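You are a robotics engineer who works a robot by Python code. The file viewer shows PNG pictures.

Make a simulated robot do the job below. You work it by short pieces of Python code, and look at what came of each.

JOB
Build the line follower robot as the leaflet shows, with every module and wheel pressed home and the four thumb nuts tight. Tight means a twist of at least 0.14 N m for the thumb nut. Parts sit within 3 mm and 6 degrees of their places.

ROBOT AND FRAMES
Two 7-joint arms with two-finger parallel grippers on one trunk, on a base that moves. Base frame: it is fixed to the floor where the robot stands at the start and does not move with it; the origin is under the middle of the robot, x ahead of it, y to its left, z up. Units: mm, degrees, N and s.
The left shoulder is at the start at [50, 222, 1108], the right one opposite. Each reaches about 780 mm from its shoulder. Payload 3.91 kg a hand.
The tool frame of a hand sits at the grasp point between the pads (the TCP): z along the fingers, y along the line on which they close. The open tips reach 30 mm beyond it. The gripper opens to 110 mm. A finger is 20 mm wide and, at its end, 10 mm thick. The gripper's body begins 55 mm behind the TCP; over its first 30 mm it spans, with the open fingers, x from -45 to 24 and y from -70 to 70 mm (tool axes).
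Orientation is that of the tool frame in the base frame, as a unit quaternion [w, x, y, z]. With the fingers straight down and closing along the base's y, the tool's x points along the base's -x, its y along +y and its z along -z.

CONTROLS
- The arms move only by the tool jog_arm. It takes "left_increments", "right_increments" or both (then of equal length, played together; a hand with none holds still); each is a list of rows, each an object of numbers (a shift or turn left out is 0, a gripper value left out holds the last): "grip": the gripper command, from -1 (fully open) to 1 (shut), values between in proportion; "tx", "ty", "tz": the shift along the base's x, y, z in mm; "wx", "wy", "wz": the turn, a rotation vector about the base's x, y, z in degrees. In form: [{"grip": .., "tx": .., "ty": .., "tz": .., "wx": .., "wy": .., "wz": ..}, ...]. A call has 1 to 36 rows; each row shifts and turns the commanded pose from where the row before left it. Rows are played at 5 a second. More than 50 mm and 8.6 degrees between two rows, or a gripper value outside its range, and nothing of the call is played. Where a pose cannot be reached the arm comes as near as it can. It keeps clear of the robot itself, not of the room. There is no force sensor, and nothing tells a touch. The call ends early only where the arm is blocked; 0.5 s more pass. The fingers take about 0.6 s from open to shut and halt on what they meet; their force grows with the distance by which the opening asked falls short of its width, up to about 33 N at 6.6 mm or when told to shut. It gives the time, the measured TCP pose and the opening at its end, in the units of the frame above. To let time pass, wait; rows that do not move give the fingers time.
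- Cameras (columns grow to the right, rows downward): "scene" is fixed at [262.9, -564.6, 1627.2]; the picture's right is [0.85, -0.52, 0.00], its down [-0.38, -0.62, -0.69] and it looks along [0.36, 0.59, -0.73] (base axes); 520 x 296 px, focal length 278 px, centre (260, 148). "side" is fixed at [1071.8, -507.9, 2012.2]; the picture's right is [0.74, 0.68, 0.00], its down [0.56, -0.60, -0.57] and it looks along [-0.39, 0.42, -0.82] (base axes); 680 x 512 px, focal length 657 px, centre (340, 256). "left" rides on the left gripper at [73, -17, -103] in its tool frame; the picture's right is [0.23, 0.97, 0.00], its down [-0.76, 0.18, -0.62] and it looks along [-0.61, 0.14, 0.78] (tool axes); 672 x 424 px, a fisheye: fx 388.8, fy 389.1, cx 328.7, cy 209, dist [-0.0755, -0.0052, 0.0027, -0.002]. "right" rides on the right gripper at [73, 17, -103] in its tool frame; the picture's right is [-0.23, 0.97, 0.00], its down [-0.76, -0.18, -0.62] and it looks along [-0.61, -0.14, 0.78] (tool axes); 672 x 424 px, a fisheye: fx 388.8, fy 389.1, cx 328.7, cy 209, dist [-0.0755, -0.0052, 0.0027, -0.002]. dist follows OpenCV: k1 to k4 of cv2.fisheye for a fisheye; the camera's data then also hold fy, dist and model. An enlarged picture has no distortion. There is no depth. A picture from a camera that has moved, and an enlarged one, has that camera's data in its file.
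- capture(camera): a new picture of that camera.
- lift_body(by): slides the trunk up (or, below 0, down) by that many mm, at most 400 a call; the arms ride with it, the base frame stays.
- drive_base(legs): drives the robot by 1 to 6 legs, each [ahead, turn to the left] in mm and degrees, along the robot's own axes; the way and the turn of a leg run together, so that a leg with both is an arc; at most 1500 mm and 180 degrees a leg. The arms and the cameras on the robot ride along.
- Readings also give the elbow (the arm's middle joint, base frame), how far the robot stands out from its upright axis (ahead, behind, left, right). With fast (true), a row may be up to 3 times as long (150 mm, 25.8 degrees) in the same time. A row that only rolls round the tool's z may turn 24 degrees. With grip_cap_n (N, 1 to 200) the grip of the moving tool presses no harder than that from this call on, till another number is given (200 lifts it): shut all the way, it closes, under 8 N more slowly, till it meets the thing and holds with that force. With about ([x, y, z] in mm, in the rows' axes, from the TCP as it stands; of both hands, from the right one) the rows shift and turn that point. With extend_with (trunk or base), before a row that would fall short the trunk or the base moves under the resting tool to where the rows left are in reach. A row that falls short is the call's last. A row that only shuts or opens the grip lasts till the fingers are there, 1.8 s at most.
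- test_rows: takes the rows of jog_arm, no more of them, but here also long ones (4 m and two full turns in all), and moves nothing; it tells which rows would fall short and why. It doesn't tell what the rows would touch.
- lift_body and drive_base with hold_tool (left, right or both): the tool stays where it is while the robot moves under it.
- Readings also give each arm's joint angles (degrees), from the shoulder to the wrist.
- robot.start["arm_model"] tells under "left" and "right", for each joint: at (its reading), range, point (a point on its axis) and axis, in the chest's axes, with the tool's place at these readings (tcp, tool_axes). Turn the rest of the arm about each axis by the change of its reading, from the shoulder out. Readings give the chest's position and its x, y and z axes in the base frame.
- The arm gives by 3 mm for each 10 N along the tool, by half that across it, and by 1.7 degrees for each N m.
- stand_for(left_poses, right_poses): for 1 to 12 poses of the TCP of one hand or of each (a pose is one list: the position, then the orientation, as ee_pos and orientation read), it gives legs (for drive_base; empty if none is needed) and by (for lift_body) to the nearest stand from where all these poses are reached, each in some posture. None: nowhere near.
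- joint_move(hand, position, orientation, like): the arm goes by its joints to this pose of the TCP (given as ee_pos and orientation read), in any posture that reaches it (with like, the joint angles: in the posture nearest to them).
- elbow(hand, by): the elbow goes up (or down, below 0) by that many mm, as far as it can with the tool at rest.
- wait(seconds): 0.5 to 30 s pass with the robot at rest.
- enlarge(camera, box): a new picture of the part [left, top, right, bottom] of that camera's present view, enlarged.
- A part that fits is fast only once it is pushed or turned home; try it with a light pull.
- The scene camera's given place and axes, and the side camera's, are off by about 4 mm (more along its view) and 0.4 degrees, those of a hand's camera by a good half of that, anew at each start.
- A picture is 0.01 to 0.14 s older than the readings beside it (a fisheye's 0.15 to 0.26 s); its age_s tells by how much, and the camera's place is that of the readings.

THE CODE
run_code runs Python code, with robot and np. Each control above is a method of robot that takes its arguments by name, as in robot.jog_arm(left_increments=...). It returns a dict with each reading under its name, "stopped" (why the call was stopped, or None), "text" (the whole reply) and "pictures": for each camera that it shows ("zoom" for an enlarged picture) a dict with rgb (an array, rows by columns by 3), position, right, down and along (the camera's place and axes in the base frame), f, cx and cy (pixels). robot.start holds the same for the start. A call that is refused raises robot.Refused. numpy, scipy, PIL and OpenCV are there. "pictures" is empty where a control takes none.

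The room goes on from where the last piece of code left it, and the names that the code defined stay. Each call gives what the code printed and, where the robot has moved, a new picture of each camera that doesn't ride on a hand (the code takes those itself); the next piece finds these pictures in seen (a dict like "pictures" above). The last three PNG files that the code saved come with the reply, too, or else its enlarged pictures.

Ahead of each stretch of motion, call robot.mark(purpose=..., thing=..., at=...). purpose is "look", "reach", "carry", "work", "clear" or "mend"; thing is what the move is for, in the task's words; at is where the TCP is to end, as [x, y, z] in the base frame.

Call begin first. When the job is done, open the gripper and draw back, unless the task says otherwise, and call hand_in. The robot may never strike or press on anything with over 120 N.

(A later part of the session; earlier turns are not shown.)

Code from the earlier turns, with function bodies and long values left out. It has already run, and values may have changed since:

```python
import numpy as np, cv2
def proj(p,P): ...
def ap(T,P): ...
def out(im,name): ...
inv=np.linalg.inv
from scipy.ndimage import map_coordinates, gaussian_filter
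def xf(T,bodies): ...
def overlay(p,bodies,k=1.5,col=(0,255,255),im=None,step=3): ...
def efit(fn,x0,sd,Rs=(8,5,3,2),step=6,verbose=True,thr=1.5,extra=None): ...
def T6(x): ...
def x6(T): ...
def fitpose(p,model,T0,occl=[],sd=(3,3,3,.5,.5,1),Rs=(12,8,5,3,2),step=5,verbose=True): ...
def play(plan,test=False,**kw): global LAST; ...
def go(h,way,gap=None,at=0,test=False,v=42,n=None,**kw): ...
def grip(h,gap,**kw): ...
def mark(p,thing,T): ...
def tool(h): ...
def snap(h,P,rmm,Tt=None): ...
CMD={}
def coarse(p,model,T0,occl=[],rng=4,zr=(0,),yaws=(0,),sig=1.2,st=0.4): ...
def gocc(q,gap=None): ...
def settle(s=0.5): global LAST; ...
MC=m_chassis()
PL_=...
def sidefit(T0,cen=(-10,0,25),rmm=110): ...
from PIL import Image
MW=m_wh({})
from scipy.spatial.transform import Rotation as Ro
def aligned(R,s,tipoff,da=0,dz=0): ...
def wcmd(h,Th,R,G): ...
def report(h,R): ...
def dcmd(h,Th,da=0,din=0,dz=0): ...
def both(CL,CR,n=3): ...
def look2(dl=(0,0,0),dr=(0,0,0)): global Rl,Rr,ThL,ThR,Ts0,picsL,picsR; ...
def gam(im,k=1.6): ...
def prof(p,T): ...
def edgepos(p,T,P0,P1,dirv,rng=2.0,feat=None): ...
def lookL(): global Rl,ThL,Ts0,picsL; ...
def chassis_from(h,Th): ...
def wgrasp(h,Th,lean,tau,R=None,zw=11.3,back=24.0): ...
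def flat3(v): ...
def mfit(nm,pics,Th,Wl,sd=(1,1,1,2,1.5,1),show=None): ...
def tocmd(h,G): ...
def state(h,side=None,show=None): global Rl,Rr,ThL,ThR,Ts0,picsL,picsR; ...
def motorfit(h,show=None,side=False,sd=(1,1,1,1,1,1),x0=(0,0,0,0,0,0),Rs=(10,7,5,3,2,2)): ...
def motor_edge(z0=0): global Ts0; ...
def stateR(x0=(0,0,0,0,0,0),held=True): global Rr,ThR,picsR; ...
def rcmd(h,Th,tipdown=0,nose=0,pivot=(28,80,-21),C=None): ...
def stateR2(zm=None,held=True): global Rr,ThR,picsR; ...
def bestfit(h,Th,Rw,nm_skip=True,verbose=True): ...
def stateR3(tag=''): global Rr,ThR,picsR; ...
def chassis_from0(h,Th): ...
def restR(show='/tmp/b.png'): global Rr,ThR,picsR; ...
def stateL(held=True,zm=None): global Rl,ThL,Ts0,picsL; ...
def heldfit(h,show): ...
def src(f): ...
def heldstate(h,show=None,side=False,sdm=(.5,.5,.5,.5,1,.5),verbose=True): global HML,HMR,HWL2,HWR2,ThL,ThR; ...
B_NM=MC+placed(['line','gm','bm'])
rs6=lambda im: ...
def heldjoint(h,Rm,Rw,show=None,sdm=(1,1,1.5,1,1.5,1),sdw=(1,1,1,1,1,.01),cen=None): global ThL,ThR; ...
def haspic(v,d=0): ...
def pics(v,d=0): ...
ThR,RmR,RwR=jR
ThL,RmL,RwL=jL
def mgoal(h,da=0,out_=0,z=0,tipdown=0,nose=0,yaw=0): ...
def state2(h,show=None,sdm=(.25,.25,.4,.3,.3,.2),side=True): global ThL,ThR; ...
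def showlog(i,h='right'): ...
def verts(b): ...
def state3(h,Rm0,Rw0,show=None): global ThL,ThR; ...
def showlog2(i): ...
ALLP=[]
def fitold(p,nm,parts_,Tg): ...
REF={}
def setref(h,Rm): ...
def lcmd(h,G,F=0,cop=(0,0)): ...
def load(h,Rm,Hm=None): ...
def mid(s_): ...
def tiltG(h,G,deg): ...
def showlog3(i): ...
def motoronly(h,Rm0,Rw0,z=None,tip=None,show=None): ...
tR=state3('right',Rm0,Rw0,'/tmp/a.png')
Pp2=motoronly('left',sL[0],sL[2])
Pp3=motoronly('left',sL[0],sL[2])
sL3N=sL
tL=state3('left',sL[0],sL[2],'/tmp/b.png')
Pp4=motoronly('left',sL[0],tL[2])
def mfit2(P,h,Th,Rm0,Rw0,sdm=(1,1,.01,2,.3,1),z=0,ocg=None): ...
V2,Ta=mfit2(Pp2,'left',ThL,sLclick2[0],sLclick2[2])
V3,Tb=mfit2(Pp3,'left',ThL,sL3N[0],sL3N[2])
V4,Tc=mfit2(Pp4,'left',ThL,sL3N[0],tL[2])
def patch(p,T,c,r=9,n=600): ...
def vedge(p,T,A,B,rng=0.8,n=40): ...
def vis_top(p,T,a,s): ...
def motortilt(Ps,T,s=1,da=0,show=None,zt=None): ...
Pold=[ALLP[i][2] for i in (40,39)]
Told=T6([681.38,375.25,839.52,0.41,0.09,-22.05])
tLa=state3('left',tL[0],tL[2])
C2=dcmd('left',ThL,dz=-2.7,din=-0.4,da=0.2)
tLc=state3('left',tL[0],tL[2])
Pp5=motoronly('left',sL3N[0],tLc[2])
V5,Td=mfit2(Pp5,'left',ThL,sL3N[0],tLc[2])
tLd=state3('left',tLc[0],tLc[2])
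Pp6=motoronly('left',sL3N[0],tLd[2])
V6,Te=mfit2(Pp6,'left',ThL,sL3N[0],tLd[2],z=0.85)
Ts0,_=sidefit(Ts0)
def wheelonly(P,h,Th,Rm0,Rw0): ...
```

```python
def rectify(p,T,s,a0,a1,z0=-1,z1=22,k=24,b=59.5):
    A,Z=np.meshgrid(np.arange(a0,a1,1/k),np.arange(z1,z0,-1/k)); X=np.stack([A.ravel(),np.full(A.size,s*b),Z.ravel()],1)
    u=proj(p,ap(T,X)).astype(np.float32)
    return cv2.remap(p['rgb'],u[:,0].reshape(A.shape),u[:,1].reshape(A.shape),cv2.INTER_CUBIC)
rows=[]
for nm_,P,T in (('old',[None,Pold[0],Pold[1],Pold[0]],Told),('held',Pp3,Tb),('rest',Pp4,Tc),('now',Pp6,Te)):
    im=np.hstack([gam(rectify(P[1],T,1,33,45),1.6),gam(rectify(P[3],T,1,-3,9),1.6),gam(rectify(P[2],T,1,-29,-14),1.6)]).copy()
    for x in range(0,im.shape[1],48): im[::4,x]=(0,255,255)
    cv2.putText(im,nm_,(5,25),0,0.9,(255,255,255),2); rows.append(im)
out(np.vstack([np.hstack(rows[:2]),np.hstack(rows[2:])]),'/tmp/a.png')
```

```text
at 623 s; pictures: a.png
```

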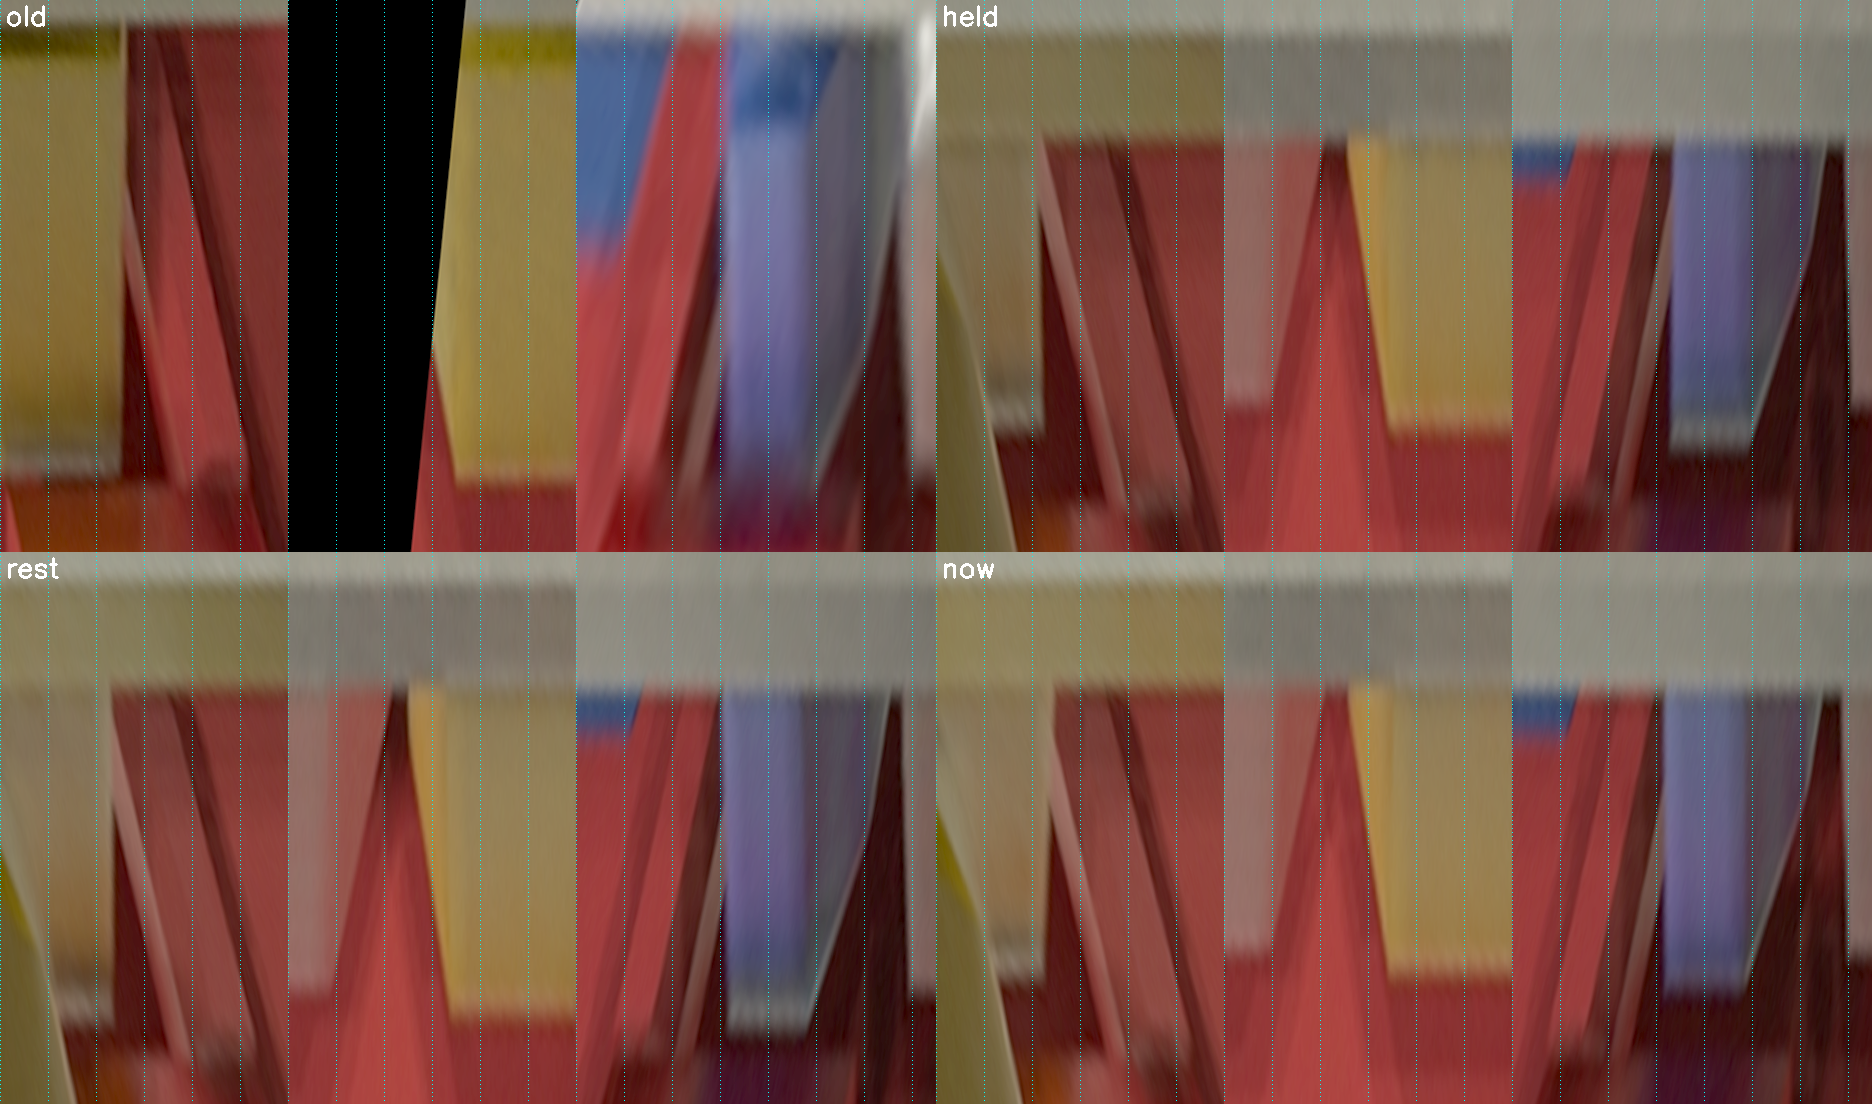

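View /tmp/a.png

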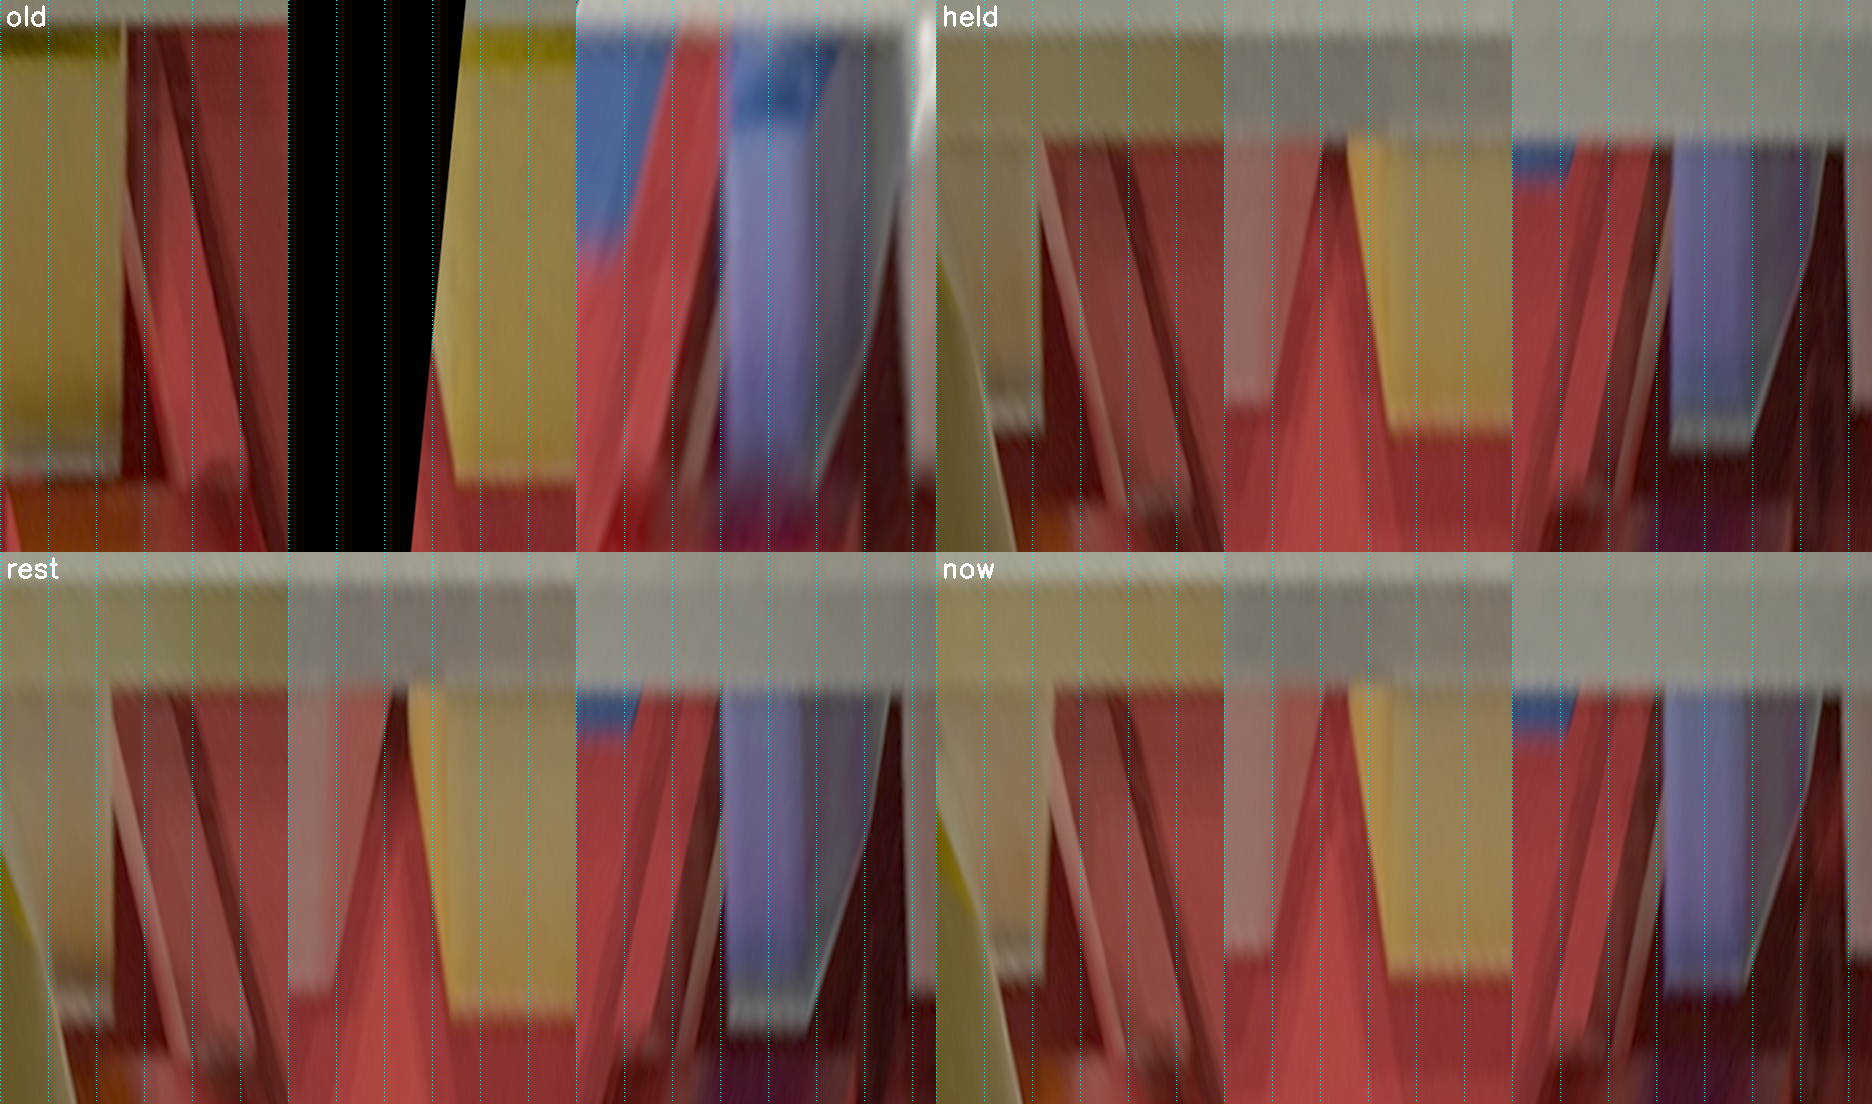

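```python
def lcmd(h,G,F=0,cop=(8,10)):
    s=1 if h=='left' else -1; r=REF[h]; Hn=G@inv(r['Rm'])@r['Hm']; f=np.array([0,0,F])
    d=0.25*f; w=1.7e-3*np.cross(ap(G,(cop[0],s*cop[1],0))-Hn[:3,3],f)
    Hn=Hn.copy(); Hn[:3,3]-=d; Hn[:3,:3]=Ro.from_rotvec(np.radians(-w)).as_matrix()@Hn[:3,:3]
    Q=r['Th'][:3,:3]; C=r['C'].copy(); C[:3,3]+=Q@(Hn[:3,3]-r['Hm'][:3,3]); C[:3,:3]=Q@Hn[:3,:3]@r['Hm'][:3,:3].T@Q.T@C[:3,:3]; return C
def edges(h,P,T,ztop=15):
    """the motor's outer face rectified: places of its rear and front upright edges and of its lower edge"""
    s=1 if h=='left' else -1; k=24; c=ap(inv(T),P[1]['position']); res={}
    def line(p,a0,a1,feat,sign):
        im=rectify(p,T,s,a0,a1,z0=5,z1=ztop).astype(float); f_=gaussian_filter(feat(im),(4,1.5)); g_=np.clip(sign*np.gradient(f_,axis=1),0,None)
        i=g_.argmax(1); med=int(np.median(i)); lo,hi=max(med-14,0),min(med+15,g_.shape[1]); w=g_[:,lo:hi]**3; x=(w@np.arange(lo,hi))/w.sum(1)
        z=np.arange(ztop,5,-1/k)[:len(x)]; m=np.polyfit(z-5,a0+x/k,1); return m
    r=line(P[1],36.5,40,lambda o:(o[...,1]-0.5*o[...,2])/(o[...,0]+10),-1)
    f=line(P[2],-24.6,-21.8,(lambda o:o[...,2]/(o[...,0]+10)) if s>0 else (lambda o:o[...,1]/(o[...,0]+10)),1)
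    im=rectify(P[3],T,s,5,15,z0=-2,z1=10).astype(float); pr=gaussian_filter((im[...,1]/(im[...,0]+10)).mean(1),2); g_=np.clip(-np.gradient(pr),0,None)**3; zb=10-(g_@np.arange(len(pr)))/g_.sum()/k
    db=s*c[1]-59.5; sr,sf=(38.2-c[0])/db,(c[0]+22.8)/db; L=r[1]-f[1]; ou=(L-61.1)/(sr+sf)
    print('   edges: rear %.2f front %.2f lower %.2f -> middle %.2f out(5mm) %.2f lean out %.2f nose %.2f'%(r[1],f[1],zb,r[1]-ou*sr-30.55,ou,np.degrees((r[0]-f[0])/(sr+sf)),-np.degrees((r[0]*sf+f[0]*sr)/(sr+sf))))
for nm_,P,T in (('11N',Pp2,Ta),('3N',Pp3,Tb),('rest',Pp4,Tc),('perched rest',Pp5,Td),('now',Pp6,Te)):
    print(nm_,end=''); edges('left',P,T)
```

```text
11N   edges: rear 37.57 front -22.51 lower 3.54 -> middle 7.58 out(5mm) -0.41 lean out -0.13 nose -0.44
3N   edges: rear 37.43 front -22.46 lower 4.07 -> middle 7.54 out(5mm) -0.48 lean out -0.36 nose -0.28
rest   edges: rear 37.72 front -22.78 lower 2.66 -> middle 7.50 out(5mm) -0.24 lean out 0.77 nose 0.47
perched rest   edges: rear 37.63 front -22.42 lower 4.63 -> middle 7.65 out(5mm) -0.43 lean out 1.36 nose -1.33
now   edges: rear 37.50 front -22.71 lower 4.38 -> middle 7.43 out(5mm) -0.36 lean out 1.27 nose -1.33
at 623 s; pictures: none, as the robot has not moved
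```

```python
for zt in (15,19):
    edges('left',[None,Pold[0],Pold[1],Pold[0]],Told,ztop=zt)
    edges('left',[None,ALLP[15][2],ALLP[23][2],ALLP[15][2]],Told,ztop=zt) if False else None
    edges('left',[None,ALLP[15][2],Pold[1],ALLP[15][2]],Told,ztop=zt)
P=[ALLP[i][2] for i in (97,98,99,98)]
T=coarse(ALLP[100][2],B_NM,T6([684.5,380.5,839.8,.3,0,-21.8]),[],4,(-1,0,1)); T=fitpose(ALLP[100][2],B_NM,T,[],sd=(2,2,2,.4,.4,.6),Rs=(8,5,3,2,2)); print('picsL',end=''); edges('left',P,T)
out(np.hstack([gam(rectify(Pold[0],Told,1,28,45),1.6),gam(rectify(Pold[1],Told,1,-29,45),1.6)]),'/tmp/a.png')
```

```text
edges: rear 38.07 front -22.93 lower 1.96 -> middle 7.57 out(5mm) -0.05 lean out 1.10 nose -0.20
   edges: rear 38.08 front -22.93 lower 1.86 -> middle 7.57 out(5mm) -0.05 lean out 1.10 nose -0.20
   edges: rear 38.09 front -23.04 lower 1.96 -> middle 7.52 out(5mm) 0.02 lean out -0.14 nose -0.98
   edges: rear 38.11 front -23.04 lower 1.86 -> middle 7.54 out(5mm) 0.03 lean out -0.23 nose -0.90
  fit [(2612, 2931, 0.44)] sd [0.04 0.06 0.06 0.07 0.04 0.03]
picsL   edges: rear 38.07 front -23.08 lower 3.60 -> middle 7.50 out(5mm) 0.02 lean out 0.53 nose -1.11
at 623 s; pictures: none, as the robot has not moved
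```

View /tmp/a.png

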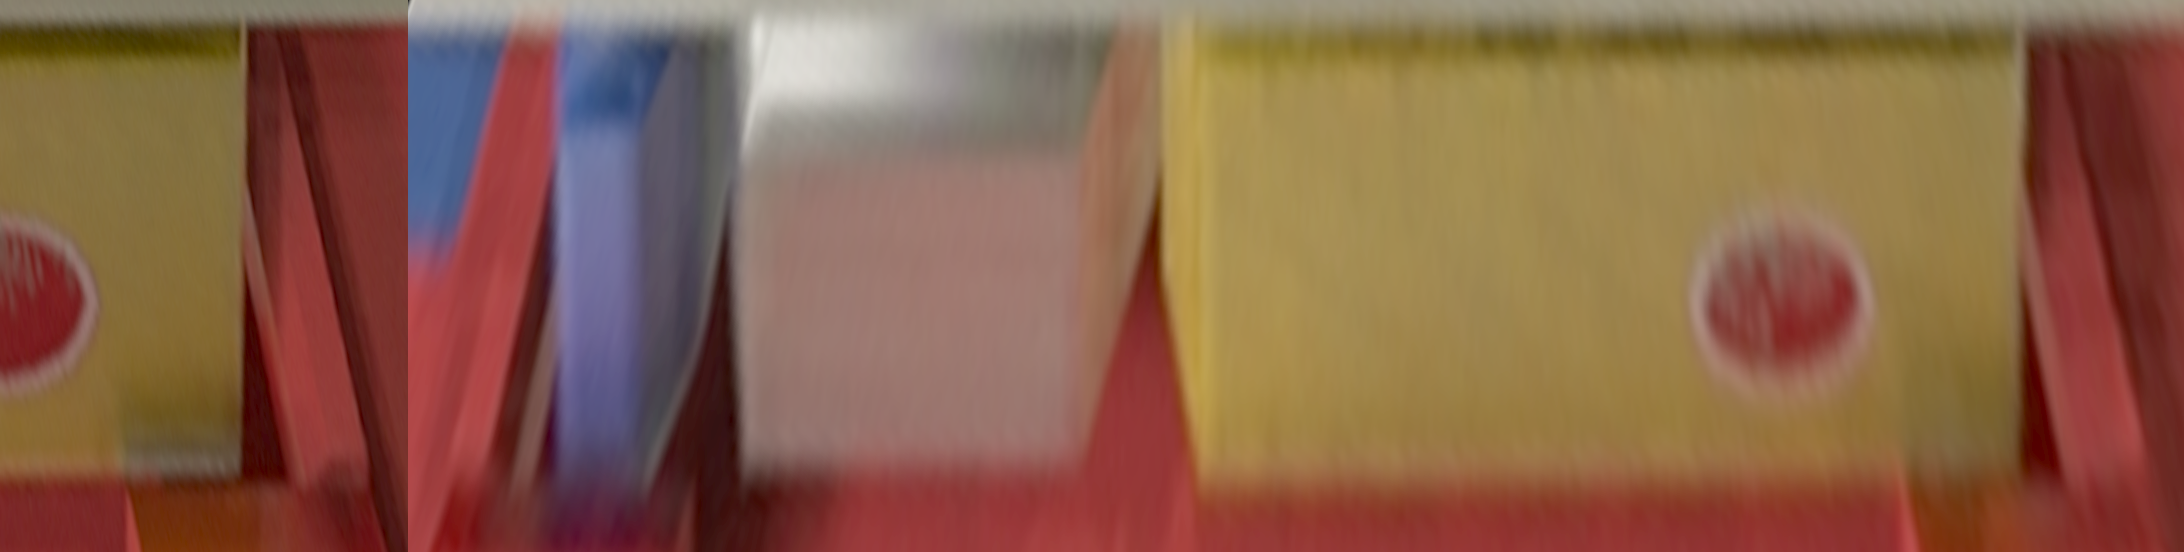

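```python
RmT=mgoal('left',da=-0.1,out_=-0.3,z=0.9,tipdown=-0.9,nose=-1.0,yaw=-0.15)
setref('left',RmT); HMt={'left':inv(REF['left']['Hm'])@RmT}; HWt={'left':inv(REF['left']['Hm'])@tLd[2]}
def look3(h,show=None):
    global ThL,ThR
    s=1 if h=='left' else -1; nm='bm' if s>0 else 'gm'; Mm=PL_[nm][1]
    Tt=tool(h); Th=ThL if s>0 else ThR; M=Tt@HMt[h]; W=Tt@HWt[h]; N=T6([8,s*49.96,0,0,0,0])
    P=[snap(h,ap(W,(0,0,28)),55,Tt),snap(h,ap(M,(22,s*9,8)),20,Tt),snap(h,ap(M,(-22,s*9,8)),20,Tt),snap(h,ap(M,(0,s*9,8)),22,Tt),snap(h,ap(Th,(5,s*35,35)),78,Tt)]
    oc=gocc(P[0]); Th=coarse(P[4],B_NM,Th,oc+xf(M,Mm)+xf(W,MW),3,(-1,0,1))
    fn=lambda x:[(p,xf(Th@T6(x[:6]),B_NM)+xf(M@T6(x[6:12]),Mm)+xf(W@T6(x[12:18]),MW)+oc) for p in P]
    x=efit(fn,np.zeros(18),[2,2,2,.4,.4,.6]+[.7,.7,.2,.2,.2,.5]+[1,1,1,1,1,.01],Rs=(10,7,5,3,2,2),step=4,verbose=False)
    Th=Th@T6(x[:6]); Hm=inv(Th)@Tt
    if s>0: ThL=Th
    else: ThR=Th
    f=lambda R:(lambda e:'da %.2f out %.2f z %.2f | tipdown %.2f nose %.2f yaw %.2f'%(e[0],s*e[1],e[2],s*e[3],-e[4],e[5]))(x6(inv(N)@R))
    print(h,'rigid :',f(Hm@HMt[h])); print(h,'fitted:',f(inv(Th)@M@T6(x[6:12]))); report(h,inv(Th)@W@T6(x[12:18]))
    print('   TCP',np.round(Hm[:3,3],2),'cmd-TCP z %.2f'%(CMD[h][2,3]-Hm[2,3])); edges(h,P,Th,ztop=15 if s>0 else 11)
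    out(np.hstack([gam(rectify(P[1],Th,s,28,45,k=20),1.6),gam(rectify(P[3],Th,s,-10,15,k=20),1.6),gam(rectify(P[2],Th,s,-29,-10,k=20),1.6)]),show or '/tmp/a.png')
    return Hm@HMt[h],P,Th
k0=look3('left')
C1=lcmd('left',mgoal('left',z=1.4,out_=0.15,da=0.3),0); C2=lcmd('left',mgoal('left',z=0.9,out_=0.3,da=0.35),6)
mark('work','press the left motor home',C2)
play({'left':([C1,C2],{})}); settle()
k1=look3('left'); Ts0,_=sidefit(Ts0)
```

```text
left rigid : da -0.08 out -0.33 z 0.87 | tipdown -0.92 nose -0.95 yaw -0.13
left fitted: da -0.21 out -0.22 z 0.90 | tipdown -0.88 nose -0.97 yaw -0.39
left tip: da -0.20 off face -8.94 dz 1.41 | hub off face 0.03 | yaw -0.17 pitch 1.20
   TCP [22.18 92.26 31.91] cmd-TCP z 839.78
   edges: rear 37.42 front -22.73 lower 4.42 -> middle 7.37 out(5mm) -0.38 lean out 1.19 nose -1.38
 t=623.5 left cmd [739.72 458.48 871.1 ] psi 67.0 off [ 0.9 -1.5  1.5] [-0.1  0.2  0.1] gap 63.4 J [  85   13 -100   42  -51   70 -111]
left rigid : da 0.19 out 0.32 z 0.63 | tipdown 0.06 nose -0.08 yaw -0.08
left fitted: da 0.04 out 0.42 z 0.72 | tipdown 0.30 nose -0.14 yaw -0.22
left tip: da -0.01 off face -8.18 dz 1.10 | hub off face 0.79 | yaw 0.10 pitch -0.40
   TCP [21.93 92.39 32.6 ] cmd-TCP z 838.50
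   edges: rear 38.67 front -23.18 lower 0.37 -> middle 7.70 out(5mm) 0.28 lean out -0.44 nose 0.05
  fit [(2433, 2701, 0.38)] sd [0.13 0.14 0.19 0.08 0.05 0.05]
side [686.18 381.37 840.54   0.07  -0.47 -22.26]
at 624 s; pictures: scene, side, a.png
```

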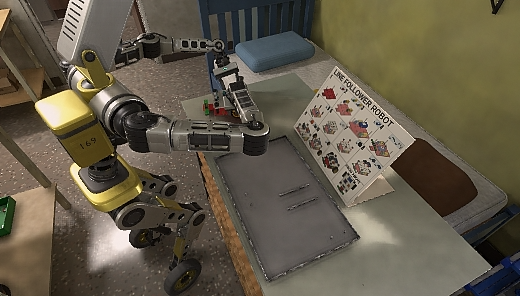

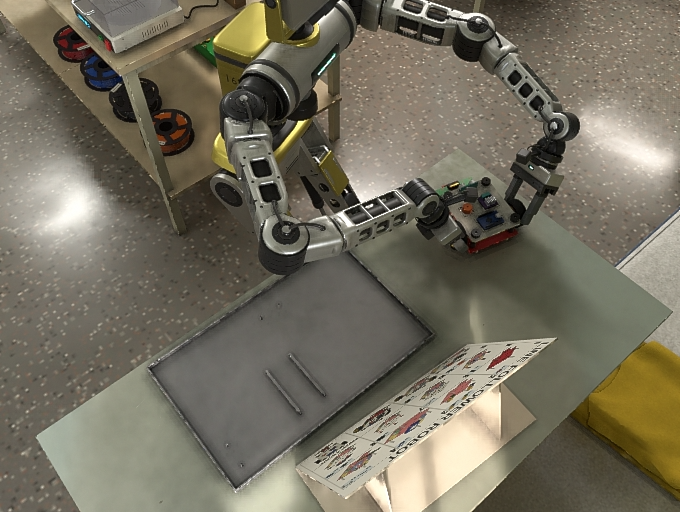

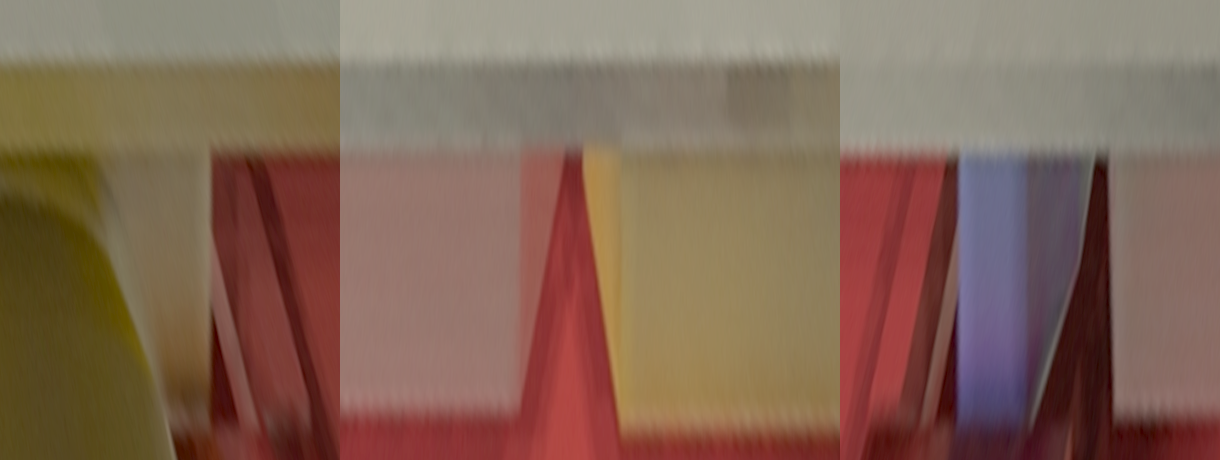

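```python
C2=lcmd('left',mgoal('left',z=0.55,out_=0.3,da=0.45,tipdown=-0.1),12)
go('left',[C2],n=2); settle()
k2=look3('left'); Ts0,_=sidefit(Ts0)
```

```text
t=624.6 left cmd [739.83 458.51 869.18] psi 67.0 off [-0.  -0.7  3. ] [-0.5  0.4  0.3] gap 63.4 J [  85   13 -100   42  -51   70 -111]
left rigid : da 0.26 out -1.08 z -0.40 | tipdown -0.31 nose -0.24 yaw -0.10
left fitted: da 0.12 out -0.99 z -0.40 | tipdown -0.36 nose -0.22 yaw -0.36
left tip: da 0.07 off face -9.55 dz 0.05 | hub off face -0.58 | yaw 0.04 pitch 0.06
   TCP [22.1  91.19 31.26] cmd-TCP z 837.91
   edges: rear 36.94 front -23.10 lower 8.46 -> middle 6.98 out(5mm) -0.39 lean out -2.11 nose -0.73
  fit [(2462, 2705, 0.39)] sd [0.13 0.14 0.19 0.08 0.04 0.05]
side [686.02 382.53 840.52  -1.03  -0.54 -22.31]
at 625 s; pictures: scene, side, a.png
```

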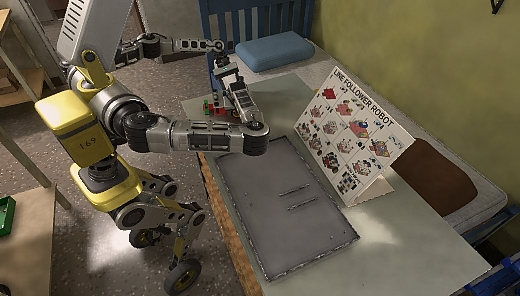

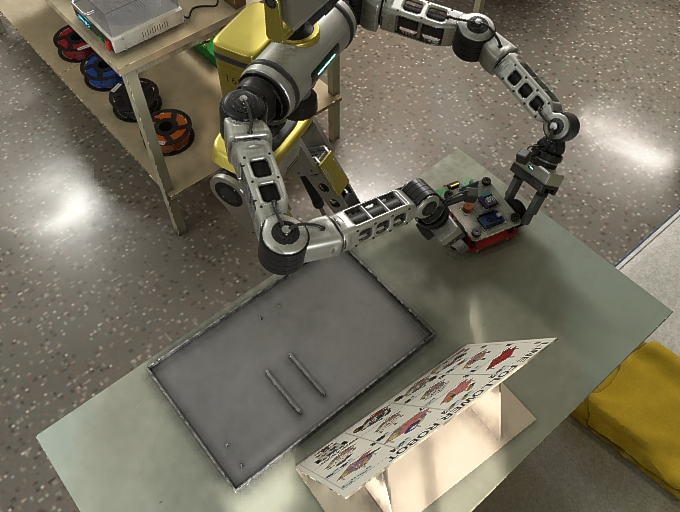

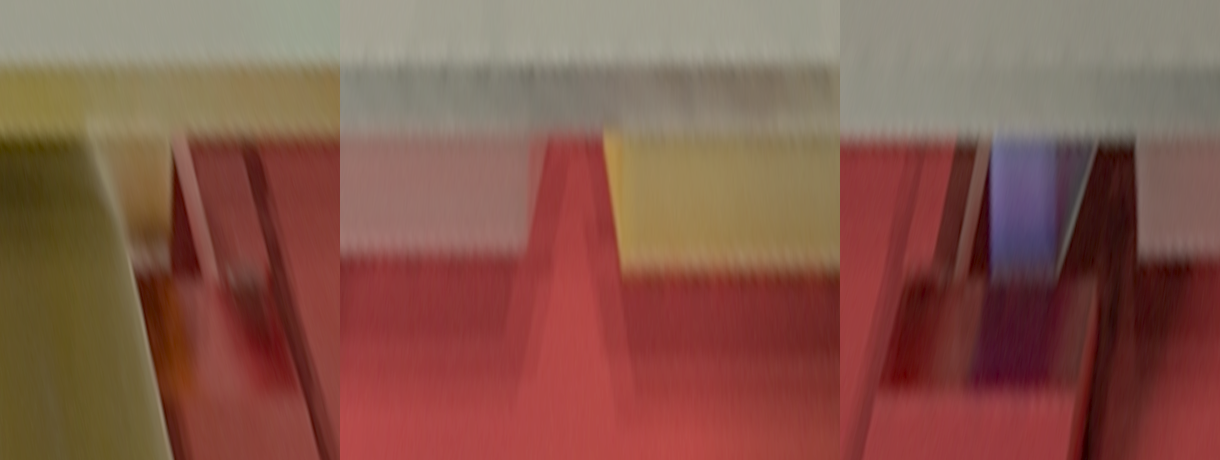

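```python
print(x6(ThL)); P=k2[1]; Tt=tool('left'); M=Tt@HMt['left']; W=Tt@HWt['left']; oc=gocc(P[0]); Mm=PL_['bm'][1]
for roll in (0,-1.1):
    T0=k1[2]@T6([0,40,-22,0,0,0])@T6([0,0,0,roll,0,0])@T6([0,-40,22,0,0,0])
    T=coarse(P[4],B_NM,T0,oc+xf(M,Mm)+xf(W,MW),3,(-1,0,1))
    fn=lambda x:[(p,xf(T@T6(x[:6]),B_NM)+xf(M@T6(x[6:12]),Mm)+xf(W@T6(x[12:18]),MW)+oc) for p in P]
    x=efit(fn,np.zeros(18),[2,2,2,1.5,1,.6]+[.7,.7,.2,.2,.2,.5]+[1,1,1,1,1,.01],Rs=(14,10,7,5,3,2,2),step=4)
    T2_=T@T6(x[:6]); print(np.round(x6(T2_),2),'motor',np.round(x6(inv(T6([8,49.96,0,0,0,0]))@inv(T2_)@M@T6(x[6:12])),2))
V=fn(x); out(np.vstack([np.hstack([rs6(overlay(p,B,k=1.6)) for p,B in (V[1],V[2],V[4])]),np.hstack([rs6(gam(p['rgb'],1.6)) for p in (k1[1][1],k1[1][2],k1[1][4])])]),'/tmp/a.png')
```

```text
[685.35 381.59 840.18   0.65  -0.4  -22.26]
  fit [(1784, 2337, 0.85), (761, 1071, 0.24), (813, 1301, 0.39), (891, 1230, 0.22), (2974, 3546, 0.8)] sd [0.02 0.01 0.04 0.01 0.03 0.01 0.04 0.03 0.17 0.2  0.19 0.05 0.04 0.12 0.03 0.06 0.04 0.01]
[685.37 381.59 840.2    0.65  -0.42 -22.25] motor [ 0.11 -1.   -0.42 -0.36  0.24 -0.36]
  fit [(2105, 2412, 0.44), (1070, 1265, 0.37), (1135, 1266, 0.22), (1163, 1340, 0.29), (3247, 3562, 0.56)] sd [0.02 0.01 0.03 0.01 0.03 0.01 0.03 0.03 0.17 0.19 0.19 0.05 0.04 0.12 0.04 0.07 0.04 0.01]
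[684.91 380.32 840.95  -1.08  -0.19 -22.24] motor [ 0.05  0.35  0.33  1.37  0.35 -0.37]
at 625 s; pictures: none, as the robot has not moved
```

View /tmp/a.png

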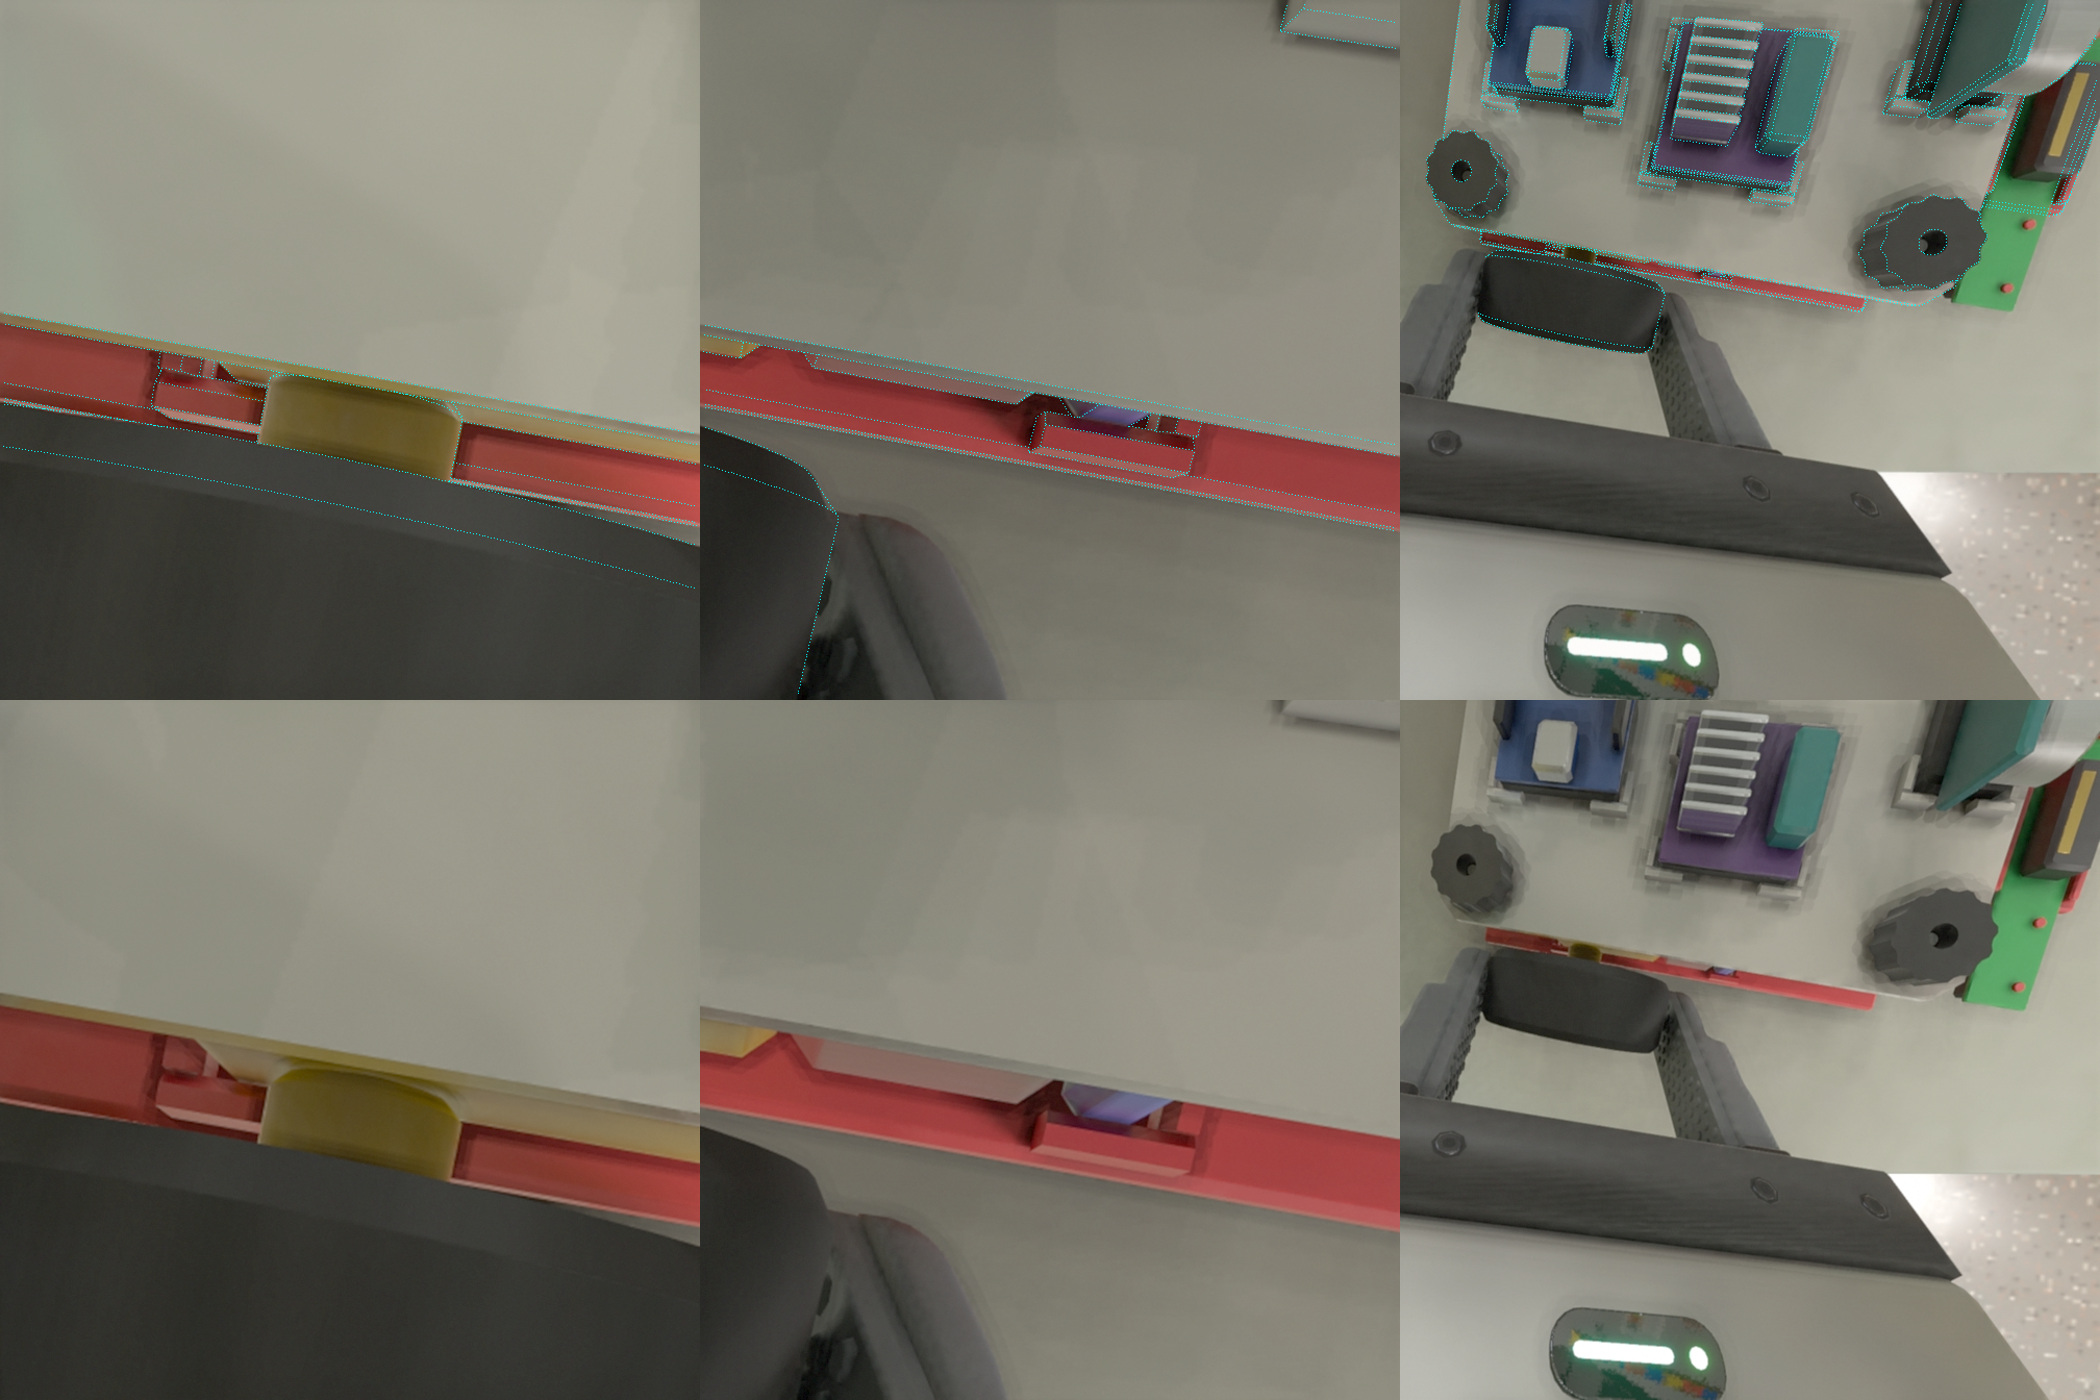

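```python
C2=lcmd('left',mgoal('left',z=0.9,out_=0.3,da=0.3,tipdown=0),4)
go('left',[C2],n=2); settle()
ThL=k1[2].copy(); k3=look3('left'); Ts0,_=sidefit(T6([686.1,381.8,840.52,0.08,-0.46,-22.3]))
tR=state3('right',tR[0],tR[2],'/tmp/b.png')
```

```text
t=625.8 left cmd [739.67 458.5  871.6 ] psi 67.1 off [ 0.1 -0.8  1.1] [-0.4  0.4  0.2] gap 63.4 J [  85   13 -100   42  -51   70 -111]
left rigid : da 0.10 out 0.38 z 0.59 | tipdown 0.11 nose -0.15 yaw -0.02
left fitted: da -0.05 out 0.47 z 0.72 | tipdown 0.33 nose -0.20 yaw -0.14
left tip: da -0.07 off face -8.11 dz 1.03 | hub off face 0.86 | yaw 0.18 pitch -0.40
   TCP [21.84 92.43 32.58] cmd-TCP z 839.02
   edges: rear 38.67 front -23.27 lower -0.01 -> middle 7.65 out(5mm) 0.31 lean out -0.35 nose -0.06
  fit [(2477, 2728, 0.37)] sd [0.13 0.13 0.19 0.08 0.05 0.05]
side [686.15 381.54 840.53  -0.09  -0.48 -22.28]
right fitted: da 1.11 out -0.84 z 9.36 | tipdown -0.72 nose 0.03 yaw 0.55 sd [0.24 0.15 0.41 0.24 0.82 0.18]
right if rigid in the grip: da 1.23 out -0.70 z 7.93 | tipdown 1.06 nose 0.30 yaw 0.41
   wheel on motor [-0.02 -0.    0.01 -0.01 -0.04] TCP [ 29.67 -93.99  40.43] cmd [675.74 282.59 882.58] chassis [684.62 381.53 840.16   0.09  -0.15 -22.18]
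at 626 s; pictures: scene, side, a.png, b.png
```

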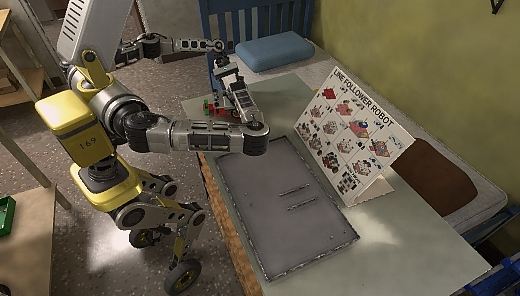

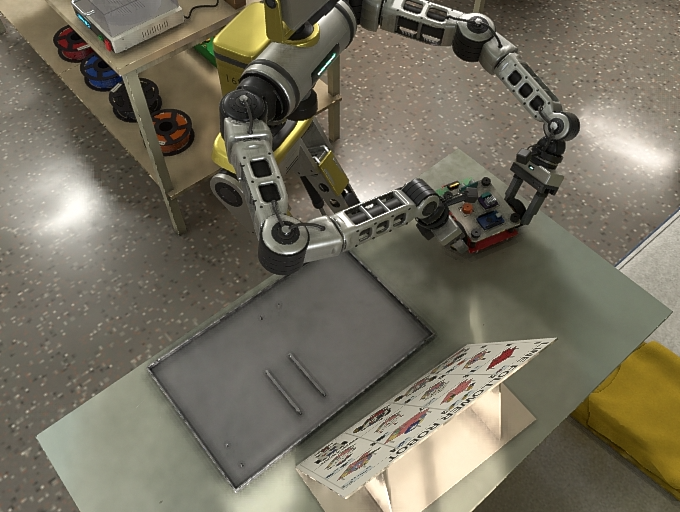

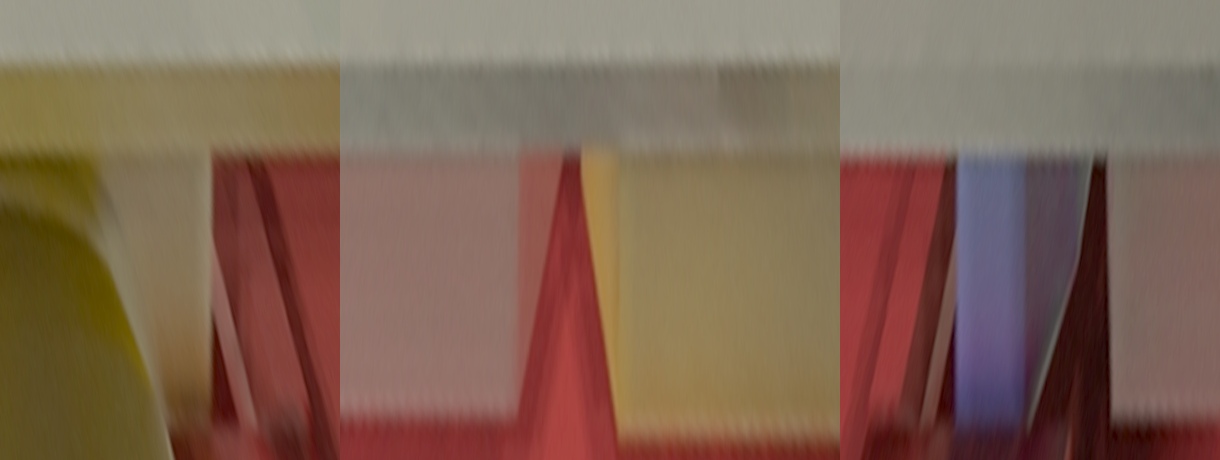

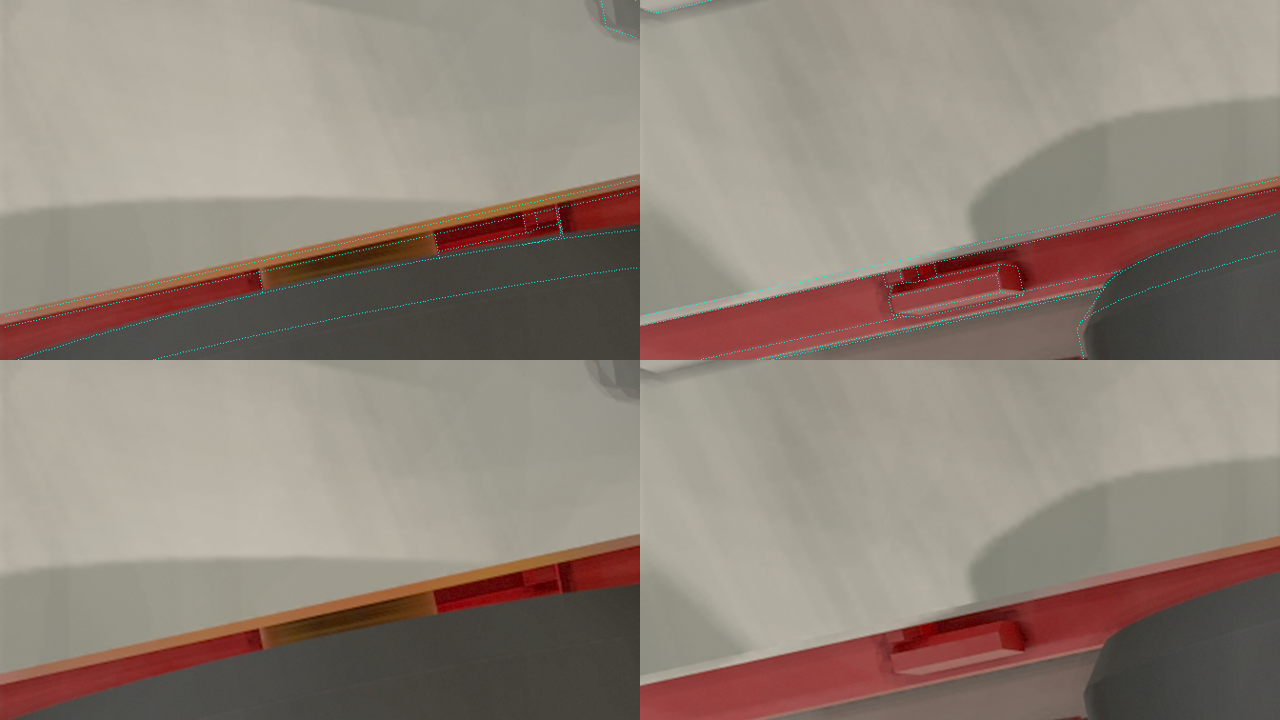

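```python
for b in MC:
    if isinstance(b,np.ndarray) and b[:,2].max()<6 and b[:,2].min()>-1 and b[:,1].min()>55 and b[:,0].min()>30 and b[:,0].max()-b[:,0].min()>5: print(np.unique(np.round(b[:,1:],2),axis=0).tolist())
for b in PL_['bm'][1]:
    if isinstance(b,np.ndarray): print(np.unique(np.round(b[b[:,1]>0][:,1:],2),axis=0).tolist())
p=ALLP[43][2]; q_=ALLP[42][2]
out(np.hstack([np.array(Image.fromarray(gam(x['rgb'],1.3)).resize((900,900),Image.LANCZOS)) for x in (p,q_)]),'/tmp/a.png')
```

```text
[[59.9, 0.0], [59.9, 3.65], [60.88, 4.92], [62.4, 0.0], [62.4, 4.92]]
[[7.51, 0.0], [7.51, 2.01], [7.51, 20.13], [7.51, 22.14], [9.52, 2.01], [9.52, 20.13]]
[[5.99, 0.5], [5.99, 4.04], [5.99, 16.01], [5.99, 19.55], [9.53, 4.04], [9.53, 16.01]]
[[8.15, 0.0], [8.15, 1.4], [8.15, 17.82], [8.15, 19.21], [9.54, 1.4], [9.54, 17.82]]
at 626 s; pictures: a.png
```

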